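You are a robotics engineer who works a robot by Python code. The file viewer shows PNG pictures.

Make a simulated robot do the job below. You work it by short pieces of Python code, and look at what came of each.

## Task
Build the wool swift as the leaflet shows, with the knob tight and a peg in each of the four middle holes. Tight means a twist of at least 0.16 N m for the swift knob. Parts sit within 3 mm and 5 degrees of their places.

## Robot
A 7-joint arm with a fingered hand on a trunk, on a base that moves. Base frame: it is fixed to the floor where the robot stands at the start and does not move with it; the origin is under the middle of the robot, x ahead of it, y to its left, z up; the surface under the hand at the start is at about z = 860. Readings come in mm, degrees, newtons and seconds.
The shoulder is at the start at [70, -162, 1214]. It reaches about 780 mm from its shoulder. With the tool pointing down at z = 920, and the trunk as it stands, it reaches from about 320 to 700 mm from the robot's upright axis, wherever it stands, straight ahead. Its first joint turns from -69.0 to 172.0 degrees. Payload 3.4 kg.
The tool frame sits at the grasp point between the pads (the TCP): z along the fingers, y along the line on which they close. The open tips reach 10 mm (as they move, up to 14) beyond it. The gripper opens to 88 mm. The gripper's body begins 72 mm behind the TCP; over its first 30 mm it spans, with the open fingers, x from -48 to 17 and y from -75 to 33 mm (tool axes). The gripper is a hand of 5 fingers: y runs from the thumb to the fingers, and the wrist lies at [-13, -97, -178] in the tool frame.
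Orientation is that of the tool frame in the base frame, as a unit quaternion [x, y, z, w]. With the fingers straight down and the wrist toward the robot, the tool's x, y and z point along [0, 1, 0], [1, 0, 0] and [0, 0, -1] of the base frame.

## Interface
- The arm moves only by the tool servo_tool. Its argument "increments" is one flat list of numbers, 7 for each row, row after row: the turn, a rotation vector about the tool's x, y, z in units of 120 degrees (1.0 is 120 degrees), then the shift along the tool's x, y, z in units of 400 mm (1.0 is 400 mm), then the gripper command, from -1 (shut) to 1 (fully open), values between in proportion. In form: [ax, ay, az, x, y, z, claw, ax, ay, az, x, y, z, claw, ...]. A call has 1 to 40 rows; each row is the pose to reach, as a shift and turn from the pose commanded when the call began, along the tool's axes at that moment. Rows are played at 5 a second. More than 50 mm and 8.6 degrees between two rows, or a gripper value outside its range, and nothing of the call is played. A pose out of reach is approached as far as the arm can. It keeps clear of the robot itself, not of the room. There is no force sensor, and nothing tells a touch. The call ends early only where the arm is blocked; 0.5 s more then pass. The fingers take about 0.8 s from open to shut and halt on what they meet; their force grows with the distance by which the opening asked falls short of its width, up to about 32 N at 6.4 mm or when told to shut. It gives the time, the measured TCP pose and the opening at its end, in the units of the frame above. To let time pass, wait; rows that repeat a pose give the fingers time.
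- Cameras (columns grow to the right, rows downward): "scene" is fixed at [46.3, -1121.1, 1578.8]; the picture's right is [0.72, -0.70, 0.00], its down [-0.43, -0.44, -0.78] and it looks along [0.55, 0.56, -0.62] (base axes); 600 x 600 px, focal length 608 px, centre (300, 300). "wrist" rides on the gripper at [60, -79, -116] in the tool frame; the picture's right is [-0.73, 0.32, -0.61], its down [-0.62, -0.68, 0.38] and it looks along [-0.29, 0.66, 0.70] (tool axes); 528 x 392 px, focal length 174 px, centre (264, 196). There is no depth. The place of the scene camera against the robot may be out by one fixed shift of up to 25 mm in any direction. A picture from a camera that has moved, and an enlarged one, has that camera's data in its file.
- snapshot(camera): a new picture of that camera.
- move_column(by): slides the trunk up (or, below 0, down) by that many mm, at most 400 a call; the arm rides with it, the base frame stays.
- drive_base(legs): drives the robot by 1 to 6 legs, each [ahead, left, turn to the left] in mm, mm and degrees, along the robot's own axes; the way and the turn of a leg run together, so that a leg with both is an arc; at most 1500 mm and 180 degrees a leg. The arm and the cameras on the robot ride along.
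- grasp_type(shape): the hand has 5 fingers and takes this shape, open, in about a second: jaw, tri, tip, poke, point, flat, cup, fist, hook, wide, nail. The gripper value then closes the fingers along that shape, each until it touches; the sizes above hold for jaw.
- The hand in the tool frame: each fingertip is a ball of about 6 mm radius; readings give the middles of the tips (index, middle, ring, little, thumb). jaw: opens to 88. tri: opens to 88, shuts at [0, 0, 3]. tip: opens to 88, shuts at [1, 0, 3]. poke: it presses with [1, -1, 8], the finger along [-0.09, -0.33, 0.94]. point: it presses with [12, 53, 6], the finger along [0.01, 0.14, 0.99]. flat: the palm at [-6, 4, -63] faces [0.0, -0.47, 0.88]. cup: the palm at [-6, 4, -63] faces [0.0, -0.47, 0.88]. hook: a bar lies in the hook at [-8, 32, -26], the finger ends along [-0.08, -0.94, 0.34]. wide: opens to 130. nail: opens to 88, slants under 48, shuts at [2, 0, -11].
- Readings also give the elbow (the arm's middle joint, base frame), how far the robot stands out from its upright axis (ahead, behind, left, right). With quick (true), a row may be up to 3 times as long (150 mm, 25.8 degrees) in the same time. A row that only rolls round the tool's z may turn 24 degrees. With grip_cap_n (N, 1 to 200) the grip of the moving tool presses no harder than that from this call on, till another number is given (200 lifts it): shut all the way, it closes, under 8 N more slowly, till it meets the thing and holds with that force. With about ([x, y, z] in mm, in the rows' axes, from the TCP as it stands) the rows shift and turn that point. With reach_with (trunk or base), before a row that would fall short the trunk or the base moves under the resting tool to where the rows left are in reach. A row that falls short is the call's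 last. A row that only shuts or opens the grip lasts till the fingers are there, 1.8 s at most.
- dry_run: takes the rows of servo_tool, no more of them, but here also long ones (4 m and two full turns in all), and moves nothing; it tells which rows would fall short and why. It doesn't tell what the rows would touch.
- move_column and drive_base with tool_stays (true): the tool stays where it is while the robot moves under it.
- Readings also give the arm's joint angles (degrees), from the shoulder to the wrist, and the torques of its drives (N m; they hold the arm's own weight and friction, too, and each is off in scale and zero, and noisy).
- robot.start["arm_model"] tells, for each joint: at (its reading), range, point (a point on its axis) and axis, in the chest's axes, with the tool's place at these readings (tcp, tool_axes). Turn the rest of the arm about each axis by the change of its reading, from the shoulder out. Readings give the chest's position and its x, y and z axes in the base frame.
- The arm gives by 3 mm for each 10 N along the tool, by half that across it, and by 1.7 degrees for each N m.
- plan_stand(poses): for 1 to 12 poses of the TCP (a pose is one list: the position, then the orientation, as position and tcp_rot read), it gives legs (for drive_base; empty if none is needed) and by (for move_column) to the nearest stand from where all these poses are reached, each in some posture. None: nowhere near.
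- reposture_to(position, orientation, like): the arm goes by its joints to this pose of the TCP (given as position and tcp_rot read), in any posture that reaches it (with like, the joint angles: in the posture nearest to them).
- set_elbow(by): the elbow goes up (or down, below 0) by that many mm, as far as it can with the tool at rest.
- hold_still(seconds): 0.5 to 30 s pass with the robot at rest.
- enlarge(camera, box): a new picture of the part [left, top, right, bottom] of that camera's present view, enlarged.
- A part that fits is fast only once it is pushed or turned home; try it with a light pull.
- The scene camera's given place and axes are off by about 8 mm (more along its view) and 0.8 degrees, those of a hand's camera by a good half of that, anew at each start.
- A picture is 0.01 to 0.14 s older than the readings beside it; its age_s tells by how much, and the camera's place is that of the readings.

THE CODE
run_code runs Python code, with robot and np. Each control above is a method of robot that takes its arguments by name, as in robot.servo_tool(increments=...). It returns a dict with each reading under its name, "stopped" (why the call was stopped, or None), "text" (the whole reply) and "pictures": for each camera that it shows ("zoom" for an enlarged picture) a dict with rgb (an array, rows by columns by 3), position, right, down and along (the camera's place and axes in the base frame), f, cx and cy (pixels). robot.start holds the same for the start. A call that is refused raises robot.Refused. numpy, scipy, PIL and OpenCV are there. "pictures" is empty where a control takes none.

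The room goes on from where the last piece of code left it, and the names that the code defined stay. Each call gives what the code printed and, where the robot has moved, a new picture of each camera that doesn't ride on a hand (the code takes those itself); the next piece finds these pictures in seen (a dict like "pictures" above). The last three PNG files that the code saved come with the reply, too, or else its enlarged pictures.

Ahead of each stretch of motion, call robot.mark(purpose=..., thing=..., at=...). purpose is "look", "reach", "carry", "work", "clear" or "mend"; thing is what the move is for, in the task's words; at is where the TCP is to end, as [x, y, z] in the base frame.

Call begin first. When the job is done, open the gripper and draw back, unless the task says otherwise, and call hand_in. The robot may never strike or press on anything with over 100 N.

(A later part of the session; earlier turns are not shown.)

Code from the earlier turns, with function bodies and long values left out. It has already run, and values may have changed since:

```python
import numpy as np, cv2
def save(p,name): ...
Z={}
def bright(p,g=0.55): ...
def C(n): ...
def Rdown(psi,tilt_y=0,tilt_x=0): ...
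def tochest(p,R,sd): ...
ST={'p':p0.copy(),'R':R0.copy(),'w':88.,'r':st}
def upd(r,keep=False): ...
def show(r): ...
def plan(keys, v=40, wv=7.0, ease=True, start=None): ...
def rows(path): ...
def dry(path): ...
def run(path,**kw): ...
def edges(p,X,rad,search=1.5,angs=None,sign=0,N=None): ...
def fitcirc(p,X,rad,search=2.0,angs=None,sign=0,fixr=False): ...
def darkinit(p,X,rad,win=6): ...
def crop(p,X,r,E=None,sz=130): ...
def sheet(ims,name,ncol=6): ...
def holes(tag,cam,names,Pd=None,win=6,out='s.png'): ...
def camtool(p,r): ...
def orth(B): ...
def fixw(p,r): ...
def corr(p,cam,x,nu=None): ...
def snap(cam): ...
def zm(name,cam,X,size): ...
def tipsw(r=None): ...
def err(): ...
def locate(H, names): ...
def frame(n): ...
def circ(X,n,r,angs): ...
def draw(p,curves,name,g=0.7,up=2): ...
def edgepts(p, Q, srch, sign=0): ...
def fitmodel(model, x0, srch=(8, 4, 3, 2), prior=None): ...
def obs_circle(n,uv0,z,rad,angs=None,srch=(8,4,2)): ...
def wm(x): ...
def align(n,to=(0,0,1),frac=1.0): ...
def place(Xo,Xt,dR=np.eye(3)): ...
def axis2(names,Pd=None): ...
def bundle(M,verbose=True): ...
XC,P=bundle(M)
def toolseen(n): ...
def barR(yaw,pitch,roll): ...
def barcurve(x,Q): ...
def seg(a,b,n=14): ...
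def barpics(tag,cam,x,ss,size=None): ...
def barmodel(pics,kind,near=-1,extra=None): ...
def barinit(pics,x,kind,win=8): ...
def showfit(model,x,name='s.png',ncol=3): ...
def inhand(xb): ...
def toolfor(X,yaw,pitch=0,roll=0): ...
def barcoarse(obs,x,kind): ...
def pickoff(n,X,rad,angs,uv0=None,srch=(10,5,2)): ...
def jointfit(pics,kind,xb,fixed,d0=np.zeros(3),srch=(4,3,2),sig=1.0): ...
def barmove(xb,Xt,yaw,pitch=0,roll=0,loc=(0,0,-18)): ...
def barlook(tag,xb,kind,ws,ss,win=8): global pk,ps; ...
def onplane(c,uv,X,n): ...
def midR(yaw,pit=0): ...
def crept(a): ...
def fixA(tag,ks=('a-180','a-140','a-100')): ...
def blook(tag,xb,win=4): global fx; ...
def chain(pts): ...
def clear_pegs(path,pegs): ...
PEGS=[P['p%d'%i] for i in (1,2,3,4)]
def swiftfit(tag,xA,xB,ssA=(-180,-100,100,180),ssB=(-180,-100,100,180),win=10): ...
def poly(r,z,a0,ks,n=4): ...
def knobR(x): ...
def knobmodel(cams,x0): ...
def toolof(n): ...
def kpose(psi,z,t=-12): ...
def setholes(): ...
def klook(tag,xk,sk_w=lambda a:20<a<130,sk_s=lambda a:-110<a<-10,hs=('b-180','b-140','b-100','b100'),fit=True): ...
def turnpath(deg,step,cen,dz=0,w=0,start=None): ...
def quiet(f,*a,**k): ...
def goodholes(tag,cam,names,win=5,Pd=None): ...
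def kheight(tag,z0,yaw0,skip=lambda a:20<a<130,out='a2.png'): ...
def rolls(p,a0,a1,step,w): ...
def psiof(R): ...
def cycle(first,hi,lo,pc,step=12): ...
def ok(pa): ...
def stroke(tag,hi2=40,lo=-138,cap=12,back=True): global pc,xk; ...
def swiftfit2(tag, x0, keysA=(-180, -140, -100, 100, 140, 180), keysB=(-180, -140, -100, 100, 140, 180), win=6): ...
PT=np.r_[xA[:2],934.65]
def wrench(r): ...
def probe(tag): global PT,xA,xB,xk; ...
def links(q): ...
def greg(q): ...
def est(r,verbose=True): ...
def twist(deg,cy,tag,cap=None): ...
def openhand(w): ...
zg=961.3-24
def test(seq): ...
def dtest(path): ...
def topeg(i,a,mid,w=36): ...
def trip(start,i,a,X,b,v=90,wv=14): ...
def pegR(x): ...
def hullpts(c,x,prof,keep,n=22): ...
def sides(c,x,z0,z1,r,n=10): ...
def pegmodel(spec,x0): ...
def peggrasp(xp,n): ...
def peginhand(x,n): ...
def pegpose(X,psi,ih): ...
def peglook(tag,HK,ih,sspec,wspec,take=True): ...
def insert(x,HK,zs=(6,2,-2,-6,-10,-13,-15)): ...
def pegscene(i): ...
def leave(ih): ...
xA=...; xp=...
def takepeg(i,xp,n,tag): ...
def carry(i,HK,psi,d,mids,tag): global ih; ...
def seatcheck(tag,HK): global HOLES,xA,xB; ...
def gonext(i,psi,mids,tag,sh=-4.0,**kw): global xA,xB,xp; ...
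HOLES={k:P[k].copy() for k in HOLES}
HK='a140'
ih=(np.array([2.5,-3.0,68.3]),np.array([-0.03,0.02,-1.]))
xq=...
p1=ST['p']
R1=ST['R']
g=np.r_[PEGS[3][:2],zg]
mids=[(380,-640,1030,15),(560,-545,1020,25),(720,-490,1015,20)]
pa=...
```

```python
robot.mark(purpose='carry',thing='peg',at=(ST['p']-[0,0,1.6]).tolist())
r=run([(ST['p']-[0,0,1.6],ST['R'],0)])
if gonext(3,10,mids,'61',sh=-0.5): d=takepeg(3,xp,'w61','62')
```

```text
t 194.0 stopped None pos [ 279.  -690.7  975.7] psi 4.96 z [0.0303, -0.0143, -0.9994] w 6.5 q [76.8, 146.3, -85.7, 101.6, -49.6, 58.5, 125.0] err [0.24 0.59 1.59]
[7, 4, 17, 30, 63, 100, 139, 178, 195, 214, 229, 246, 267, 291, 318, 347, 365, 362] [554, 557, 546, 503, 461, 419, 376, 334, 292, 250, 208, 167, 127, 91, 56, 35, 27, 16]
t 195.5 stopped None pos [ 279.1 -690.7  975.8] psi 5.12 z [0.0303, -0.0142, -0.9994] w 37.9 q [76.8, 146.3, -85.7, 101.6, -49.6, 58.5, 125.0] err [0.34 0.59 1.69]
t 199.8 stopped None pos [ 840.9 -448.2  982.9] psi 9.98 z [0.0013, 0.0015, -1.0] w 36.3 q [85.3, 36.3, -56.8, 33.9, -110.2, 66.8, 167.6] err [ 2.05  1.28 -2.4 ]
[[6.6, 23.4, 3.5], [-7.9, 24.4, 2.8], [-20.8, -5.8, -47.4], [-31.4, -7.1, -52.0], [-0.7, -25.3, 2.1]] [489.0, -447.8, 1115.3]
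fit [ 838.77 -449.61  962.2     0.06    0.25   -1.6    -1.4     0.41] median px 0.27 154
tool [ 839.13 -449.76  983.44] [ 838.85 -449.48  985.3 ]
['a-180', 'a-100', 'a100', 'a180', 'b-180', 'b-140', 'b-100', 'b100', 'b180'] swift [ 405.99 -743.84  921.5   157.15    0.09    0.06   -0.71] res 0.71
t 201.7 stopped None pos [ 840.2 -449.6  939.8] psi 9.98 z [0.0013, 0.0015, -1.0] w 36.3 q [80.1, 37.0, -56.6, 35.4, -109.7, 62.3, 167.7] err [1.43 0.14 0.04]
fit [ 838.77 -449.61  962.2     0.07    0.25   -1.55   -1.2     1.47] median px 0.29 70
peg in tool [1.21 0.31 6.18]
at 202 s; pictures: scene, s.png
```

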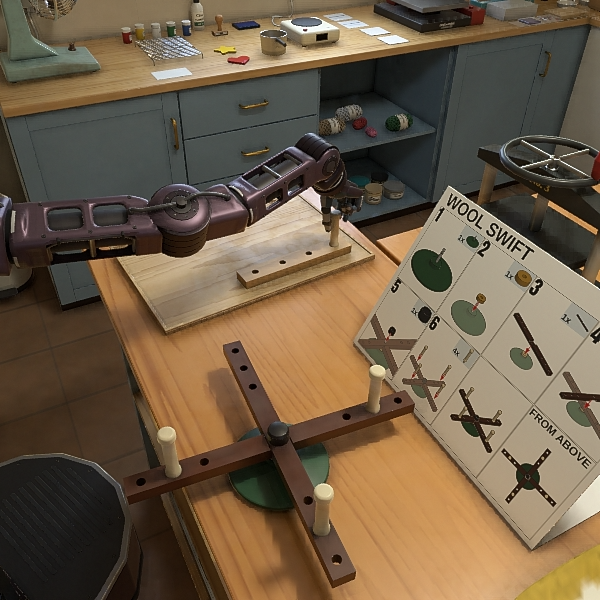

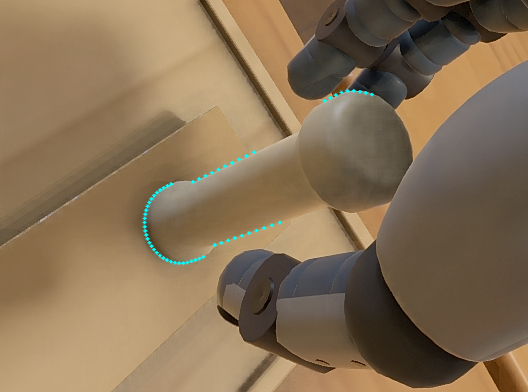

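```python
setholes(); HOLES={k:P[k].copy() for k in HOLES}; HK='b-140'
for psi,mids in [(10,[(650,-530,1015,20)]),(0,[(650,-530,1015,18)]),(20,[(650,-530,1015,22)]),(-15,[(650,-530,1015,15)])]:
    p1=ST['p']; R=ST['R']; pE=HOLES[HK]+[0,0,81]
    pa=plan([(p1+[0,0,21],R,0),(p1+[-3,-3,50],R,0)]+[(np.array(m[:3],float),Rdown(m[3]),0) for m in mids]+[(pE+[0,0,16],Rdown(psi),0),(pE,Rdown(psi),0)],v=42)+[(pE-[0,0,27],Rdown(psi),0)]
    print(psi,dtest(pa),[dtest(pa+[(pE-[0,0,20],Rdown(psi,ty,tx),0)])[:60] for ty,tx in((5,0),(-5,0),(0,4),(0,-4))])
```

```text
10 OK ['OK', 'OK', 'OK', 'OK']
0 would fall short: row 7, 8, 9, 10, 11, 12, 13, 14 (row 7: joint 3, 7 at its end (1 is at the shoulder); short by 21.0 mm and 1.0 degrees; another posture of the arm reaches the last pose; with reach_w ['would fall short: row 7, 8, 9, 10, 11, 12, 13, 14, 15 (row 7', 'would fall short: row 7, 8, 9, 10, 11, 12, 13, 14, 15 (row 7', 'would fall short: row 7, 8, 9, 10, 11, 12, 13, 14, 15 (row 7', 'would fall short: row 7, 8, 9, 10, 11, 12, 13, 14, 15 (row 7']
20 OK ['OK', 'OK', 'OK', 'OK']
-15 would fall short: row 6, 7, 8, 9, 10, 11, 12, 13, 14, 15 (row 6: joint 3, 7 at its end (1 is at the shoulder); short by 41.0 mm and 0.0 degrees; another posture of the arm reaches the last pose; with  ['would fall short: row 6, 7, 8, 9, 10, 11, 12, 13, 14, 15, 16', 'would fall short: row 6, 7, 8, 9, 10, 11, 12, 13, 14, 15, 16', 'would fall short: row 6, 7, 8, 9, 10, 11, 12, 13, 14, 15, 16', 'would fall short: row 6, 7, 8, 9, 10, 11, 12, 13, 14, 15, 16']
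at 202 s; pictures: scene
```

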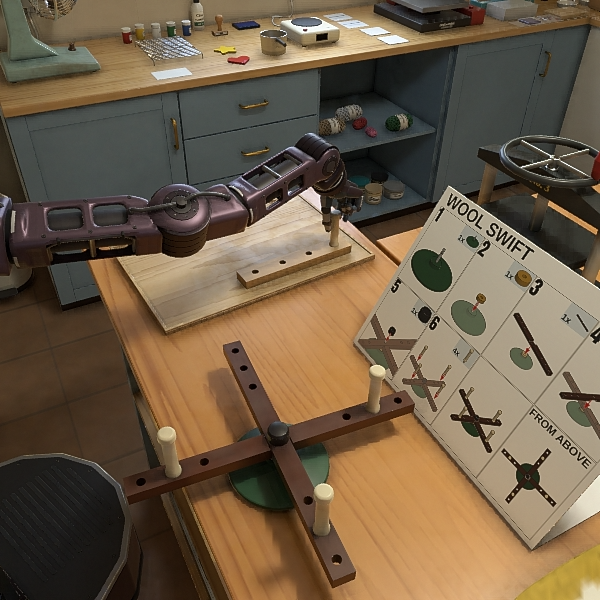

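```python
carry(3,HK,18,d+[-0.3,-1.0,-0.7],[(650,-530,1018,22)],'63')
```

```text
pegs left None done [347, 349, 353, 358, 343, 317, 293, 270, 247, 226, 209, 189, 171, 157, 143, 138, 124]
t 203.2 stopped None pos [ 840.2 -449.5  939.8] psi 9.98 z [0.0013, 0.0015, -1.0] w 7.1 q [80.1, 37.0, -56.6, 35.3, -109.7, 62.3, 167.7] err [1.43 0.24 0.04]
[[7.7, 7.9, 4.1], [-7.4, 9.2, 2.9], [-20.8, -5.8, -47.4], [-31.4, -7.1, -52.0], [-0.5, -13.7, 3.8]]
t 207.6 stopped None pos [ 460.4 -614.2 1000.3] psi 17.98 z [-0.0016, 0.0012, -1.0] w 5.4 q [65.0, 121.2, -68.2, 106.1, -58.9, 54.0, 147.4] err [ 0.42  0.53 -2.07]
[[7.6, 6.9, 3.7], [-7.5, 8.0, 2.5], [-21.5, -4.4, -54.6], [-30.3, -5.1, -58.7], [-0.1, -11.2, 3.1]] [117.6, -593.1, 1188.4]
at 208 s; pictures: scene, a1.png, a2.png
```

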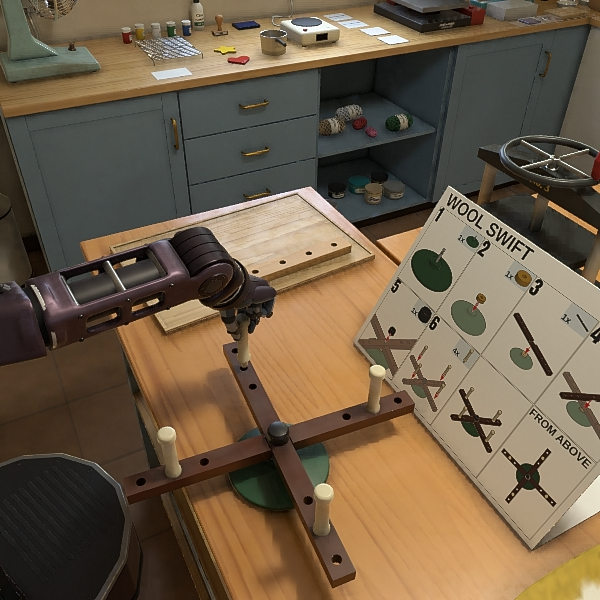

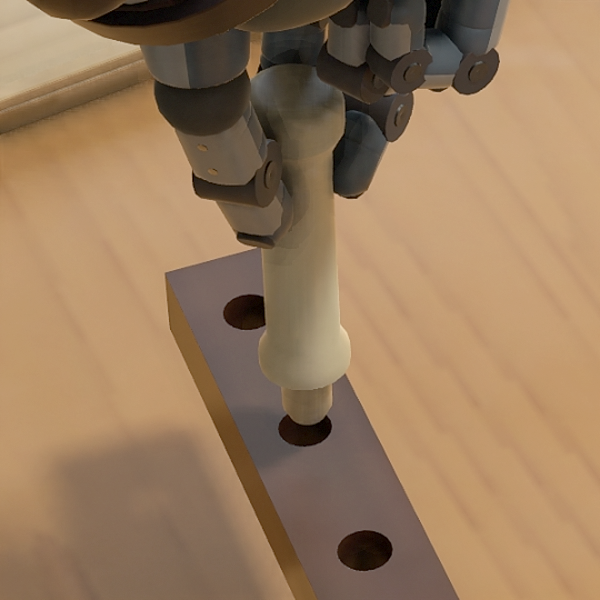

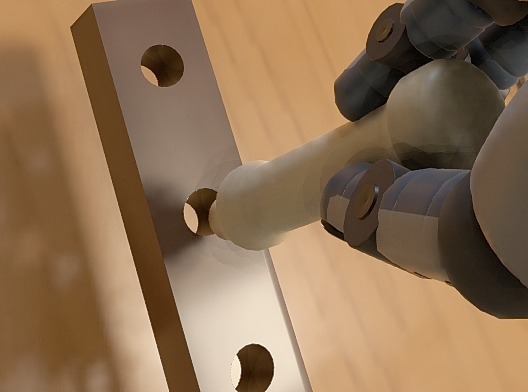

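```python
ih=(np.array([-0.5,-1.0,69.0]),np.array([0,0,-1.]))
xq=peglook('63',HK,ih,[('shaft',-44,-62),('foot',(75,135)),('foot',(225,285)),('ten',(100,260))],[('shaft',-35,-60,1),('shaft',-52,-64,0),('foot',(60,140)),('foot',(225,285)),('ten',(140,220))],take=False)
```

```text
['a-180', 'a-100', 'b-180', 'b-100']
tool by sight [ 459.27 -615.8   999.97] rot [ 0.01 -0.01 -0.02] res 0.4286798662429874
tool-cmd [-0.71 -1.07 -2.41]
fit [ 458.92 -616.44 1020.73   -0.47    1.01] median px 0.37 121
fit [ 458.91 -616.45 1020.73   -0.45    1.  ] median px 0.38 120
tip - hole [-1.44 -3.01  7.85] tilt [-0.45  1.  ] in hand (array([-0.8 , -2.11, 70.62]), array([ 0.  ,  0.02, -1.  ]))
at 208 s; pictures: s.png
```

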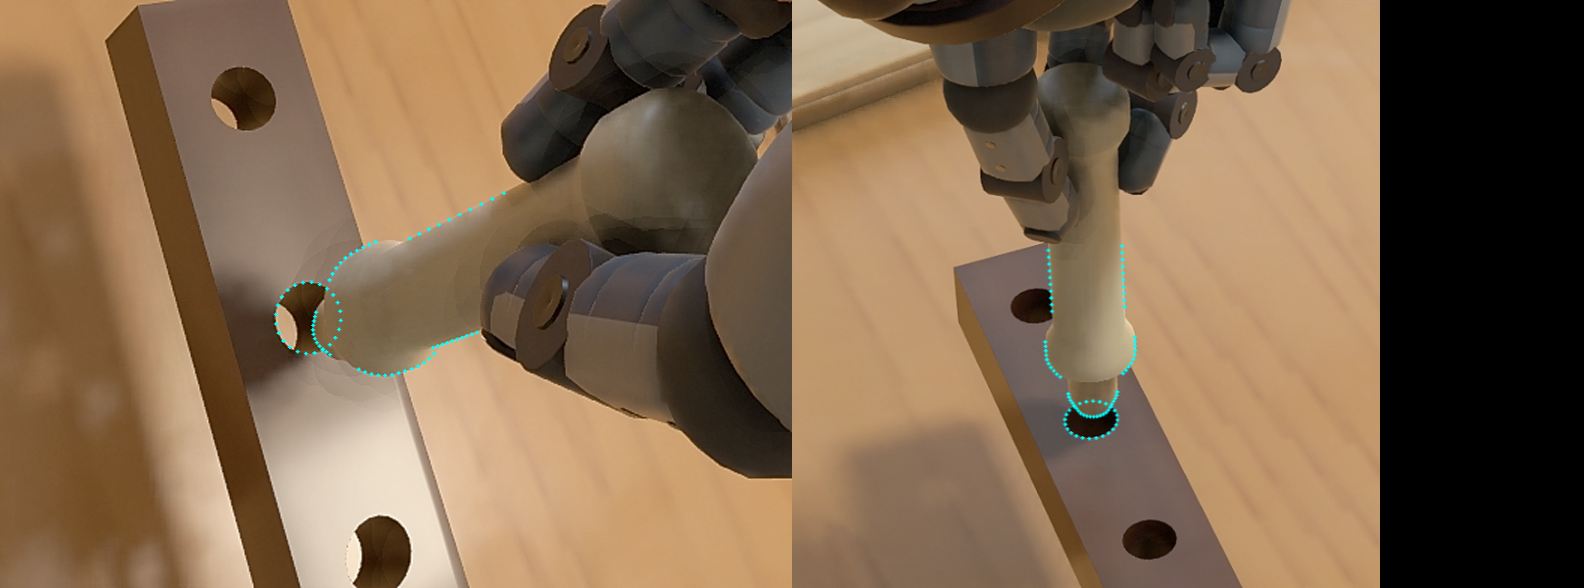

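```python
pa=insert(xq,HK,zs=(5.5,2.5,-1,-5,-9,-12.5,-15.0))
if ok(pa):
    robot.mark(purpose='carry',thing='peg',at=pa[-1][0].tolist()); r=run(pa); print(r['fingertips']); est(r)
    x=seatcheck('64',HK)
```

```text
t 209.4 stopped None pos [ 461.2 -611.6  979.7] psi 17.98 z [0.0163, 0.0054, -0.9999] w 5.4 q [65.8, 121.2, -73.1, 107.6, -58.9, 49.1, 145.8] err [1.05 0.7  0.12]
[[7.6, 6.9, 3.7], [-7.5, 8.0, 2.5], [-21.5, -4.4, -54.6], [-30.3, -5.1, -58.7], [-0.1, -11.2, 3.1]]
extra [-0.12 -0.63 -0.11  0.36  0.01 -0.02 -0.02] F [0.21 1.   1.13] twist -0.040 +- 0.057 sdF [0.4  0.58 0.74]
['a-180', 'a-100', 'a100', 'a180', 'b-100', 'b100', 'b180'] swift [ 406.   -743.88  921.54  157.17    0.03    0.01   -0.65] res 0.65
['a-180', 'a-100', 'b-180', 'b-100']
tool by sight [ 460.54 -612.55  978.63] rot [ 0.03 -0.05  0.01] res 0.6485510459793886
fit [ 459.87 -613.29 1000.2    -0.34    0.39] median px 0.33 96
foot - hole [0.5  0.49 2.26]
at 209 s; pictures: scene, s.png
```

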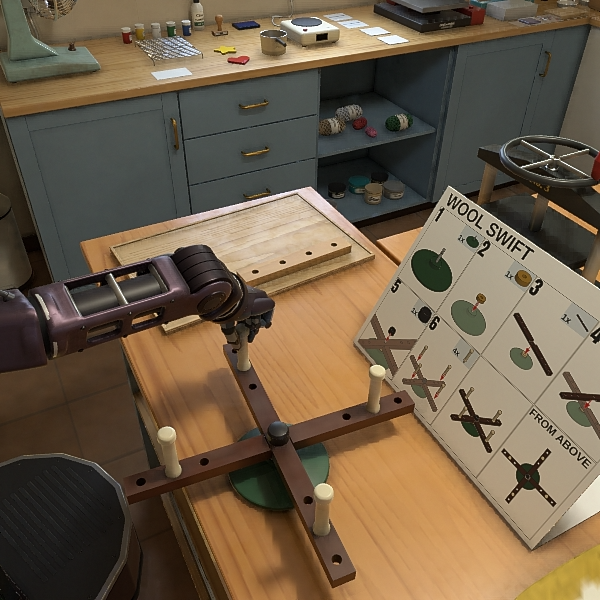

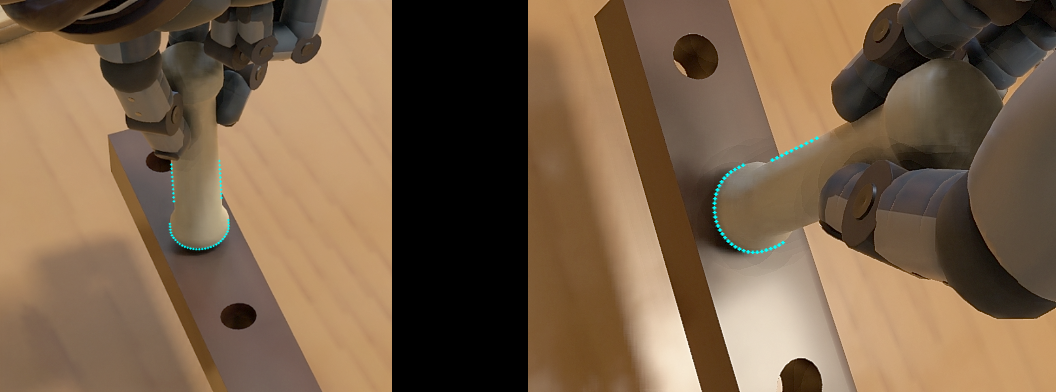

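```python
R1=ST['R']; p1=ST['p']+[-0.2,-0.2,-2.3]
s=(p1,R1,37)
pa=plan([(p1+[0,0,27],R1,37),(p1+[2,4,58],Rdown(20),40),(np.array([520,-520,1080]),Rdown(28),70),(np.array([560,-450,1100]),Rdown(32),88)],v=40,start=s)
DONE=[np.r_[HOLES[k][:2],998] for k in HOLES]; print(clear_pegs(pa,DONE))
if ok([s]+pa):
    robot.mark(purpose='carry',thing='peg',at=p1.tolist()); run([(p1,R1,0)])
    robot.mark(purpose='clear',thing='peg',at=[560,-450,1100]); run([s]); r=run(pa); print(r['elbow'])
    xA,xB=swiftfit2('65',xA); setholes(); HOLES={k:P[k].copy() for k in HOLES}; ims=[]
    for k,X in HOLES.items():
        zm('s65'+k,'scene',X+[0,0,38],90); c=C('s65'+k); x0=np.r_[X+[0,0,76.4],0,0]
        md=pegmodel([(c,[('head',(-110,110)),('shaft',-22,-62),('foot',(85,275))])],x0)
        x=quiet(fitmodel,md,x0,srch=(14,8,3,2),prior=lambda y:((y[:3]+pegR(y)@[0,0,-76.4])[:2]-X[:2])*4)
        print(k,'foot - hole',x[:3]+pegR(x)@[0,0,-76.4]-X,'tilt',x[3:5]); ims.append(draw(c,[Q for _,Q in md(x)],None,up=1))
    sheet(ims,'s.png',2)
    zm('s65','scene',np.r_[PT[:2],925],320); save(Z['s65'],'a1.png')
    save(bright(snap('wrist'),.8),'w.png')
```

```text
[4, 24, 45, 71, 103, 138, 168, 180]
t 209.8 stopped None pos [ 460.2 -611.8  977.5] psi 17.98 z [0.0163, 0.0054, -0.9999] w 5.4 q [65.8, 121.3, -73.4, 107.8, -59.0, 48.7, 145.7] err [0.25 0.7  0.22]
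t 211.4 stopped None pos [ 460.2 -611.7  977.6] psi 17.98 z [0.0163, 0.0054, -0.9999] w 36.8 q [65.8, 121.3, -73.4, 107.8, -59.0, 48.8, 145.7] err [0.25 0.8  0.32]
t 213.5 stopped None pos [ 560.7 -450.6 1100.7] psi 31.69 z [0.0008, -0.0027, -1.0] w 88.0 q [13.6, 117.0, -4.1, 110.0, -53.9, 54.5, 166.6] err [ 0.7 -0.6  0.7]
[230.4, -579.1, 1262.8]
['a-180', 'a-100', 'a100', 'a180', 'b-180', 'b-100', 'b100', 'b180'] swift [ 406.01 -743.84  921.52  157.16    0.05    0.01   -0.67] res 0.67
b140 foot - hole [-0.82  0.01 -0.78] tilt [-0.33  0.48]
a-140 foot - hole [ 0.08 -0.06 -0.74] tilt [-0.34  0.63]
a140 foot - hole [ 0.02 -1.21  0.48] tilt [-0.37  0.22]
b-140 foot - hole [ 0.   -0.04 -0.17] tilt [-0.27  0.32]
at 214 s; pictures: scene, s.png, a1.png, w.png
```

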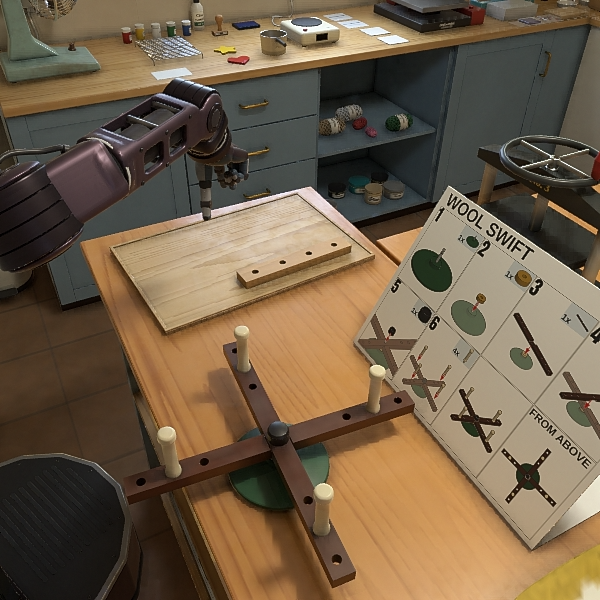

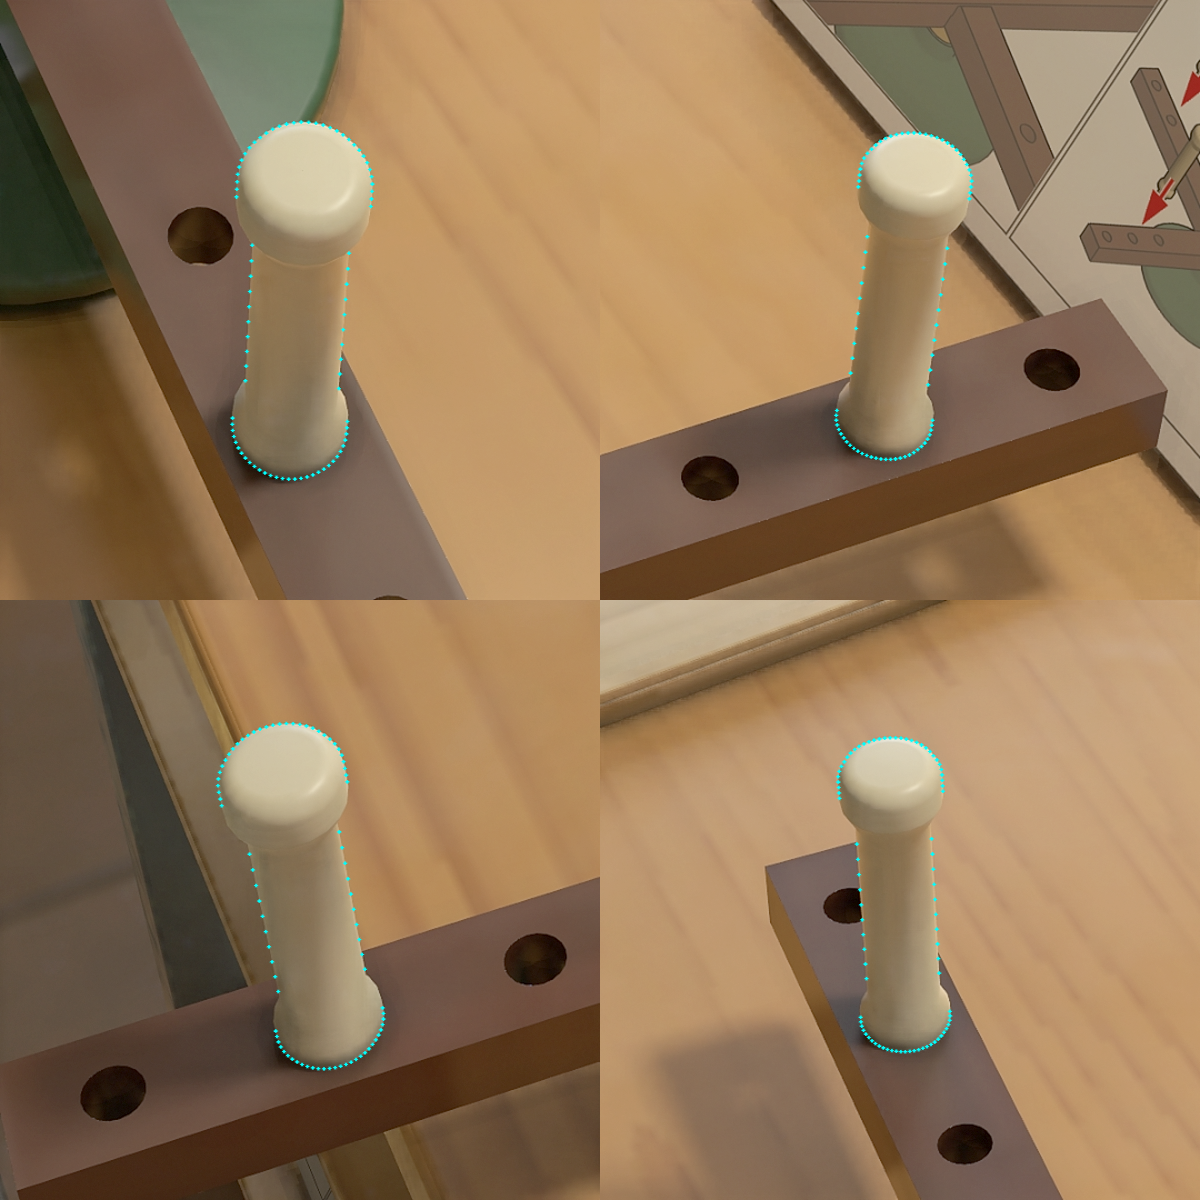

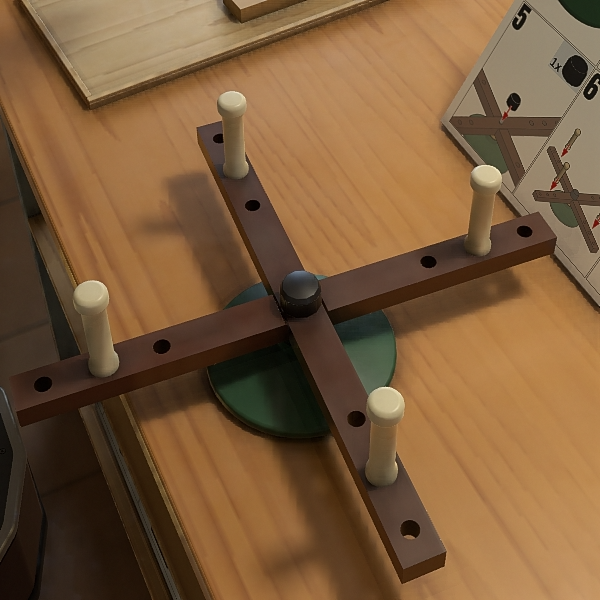

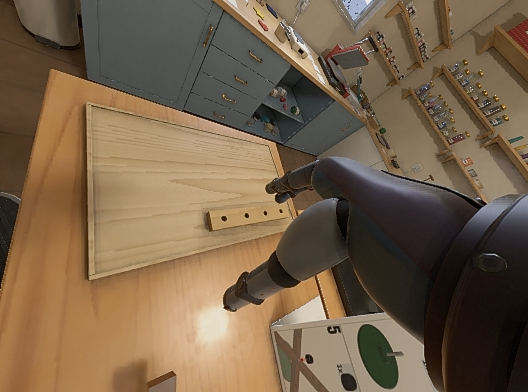

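```python
from PIL import Image
r = robot.snapshot(camera="scene")
print(r["text"][:1200])
Image.fromarray(r["pictures"]["scene"]["rgb"]).save("/tmp/final_scene.png")
```

```text
taken
at 214 s; pictures: final_scene.png
```

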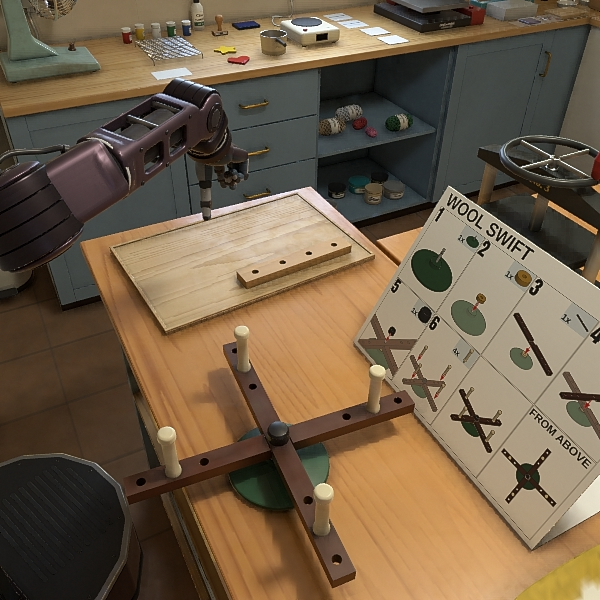

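Request:
hand_in()

```text
Handed in.
```

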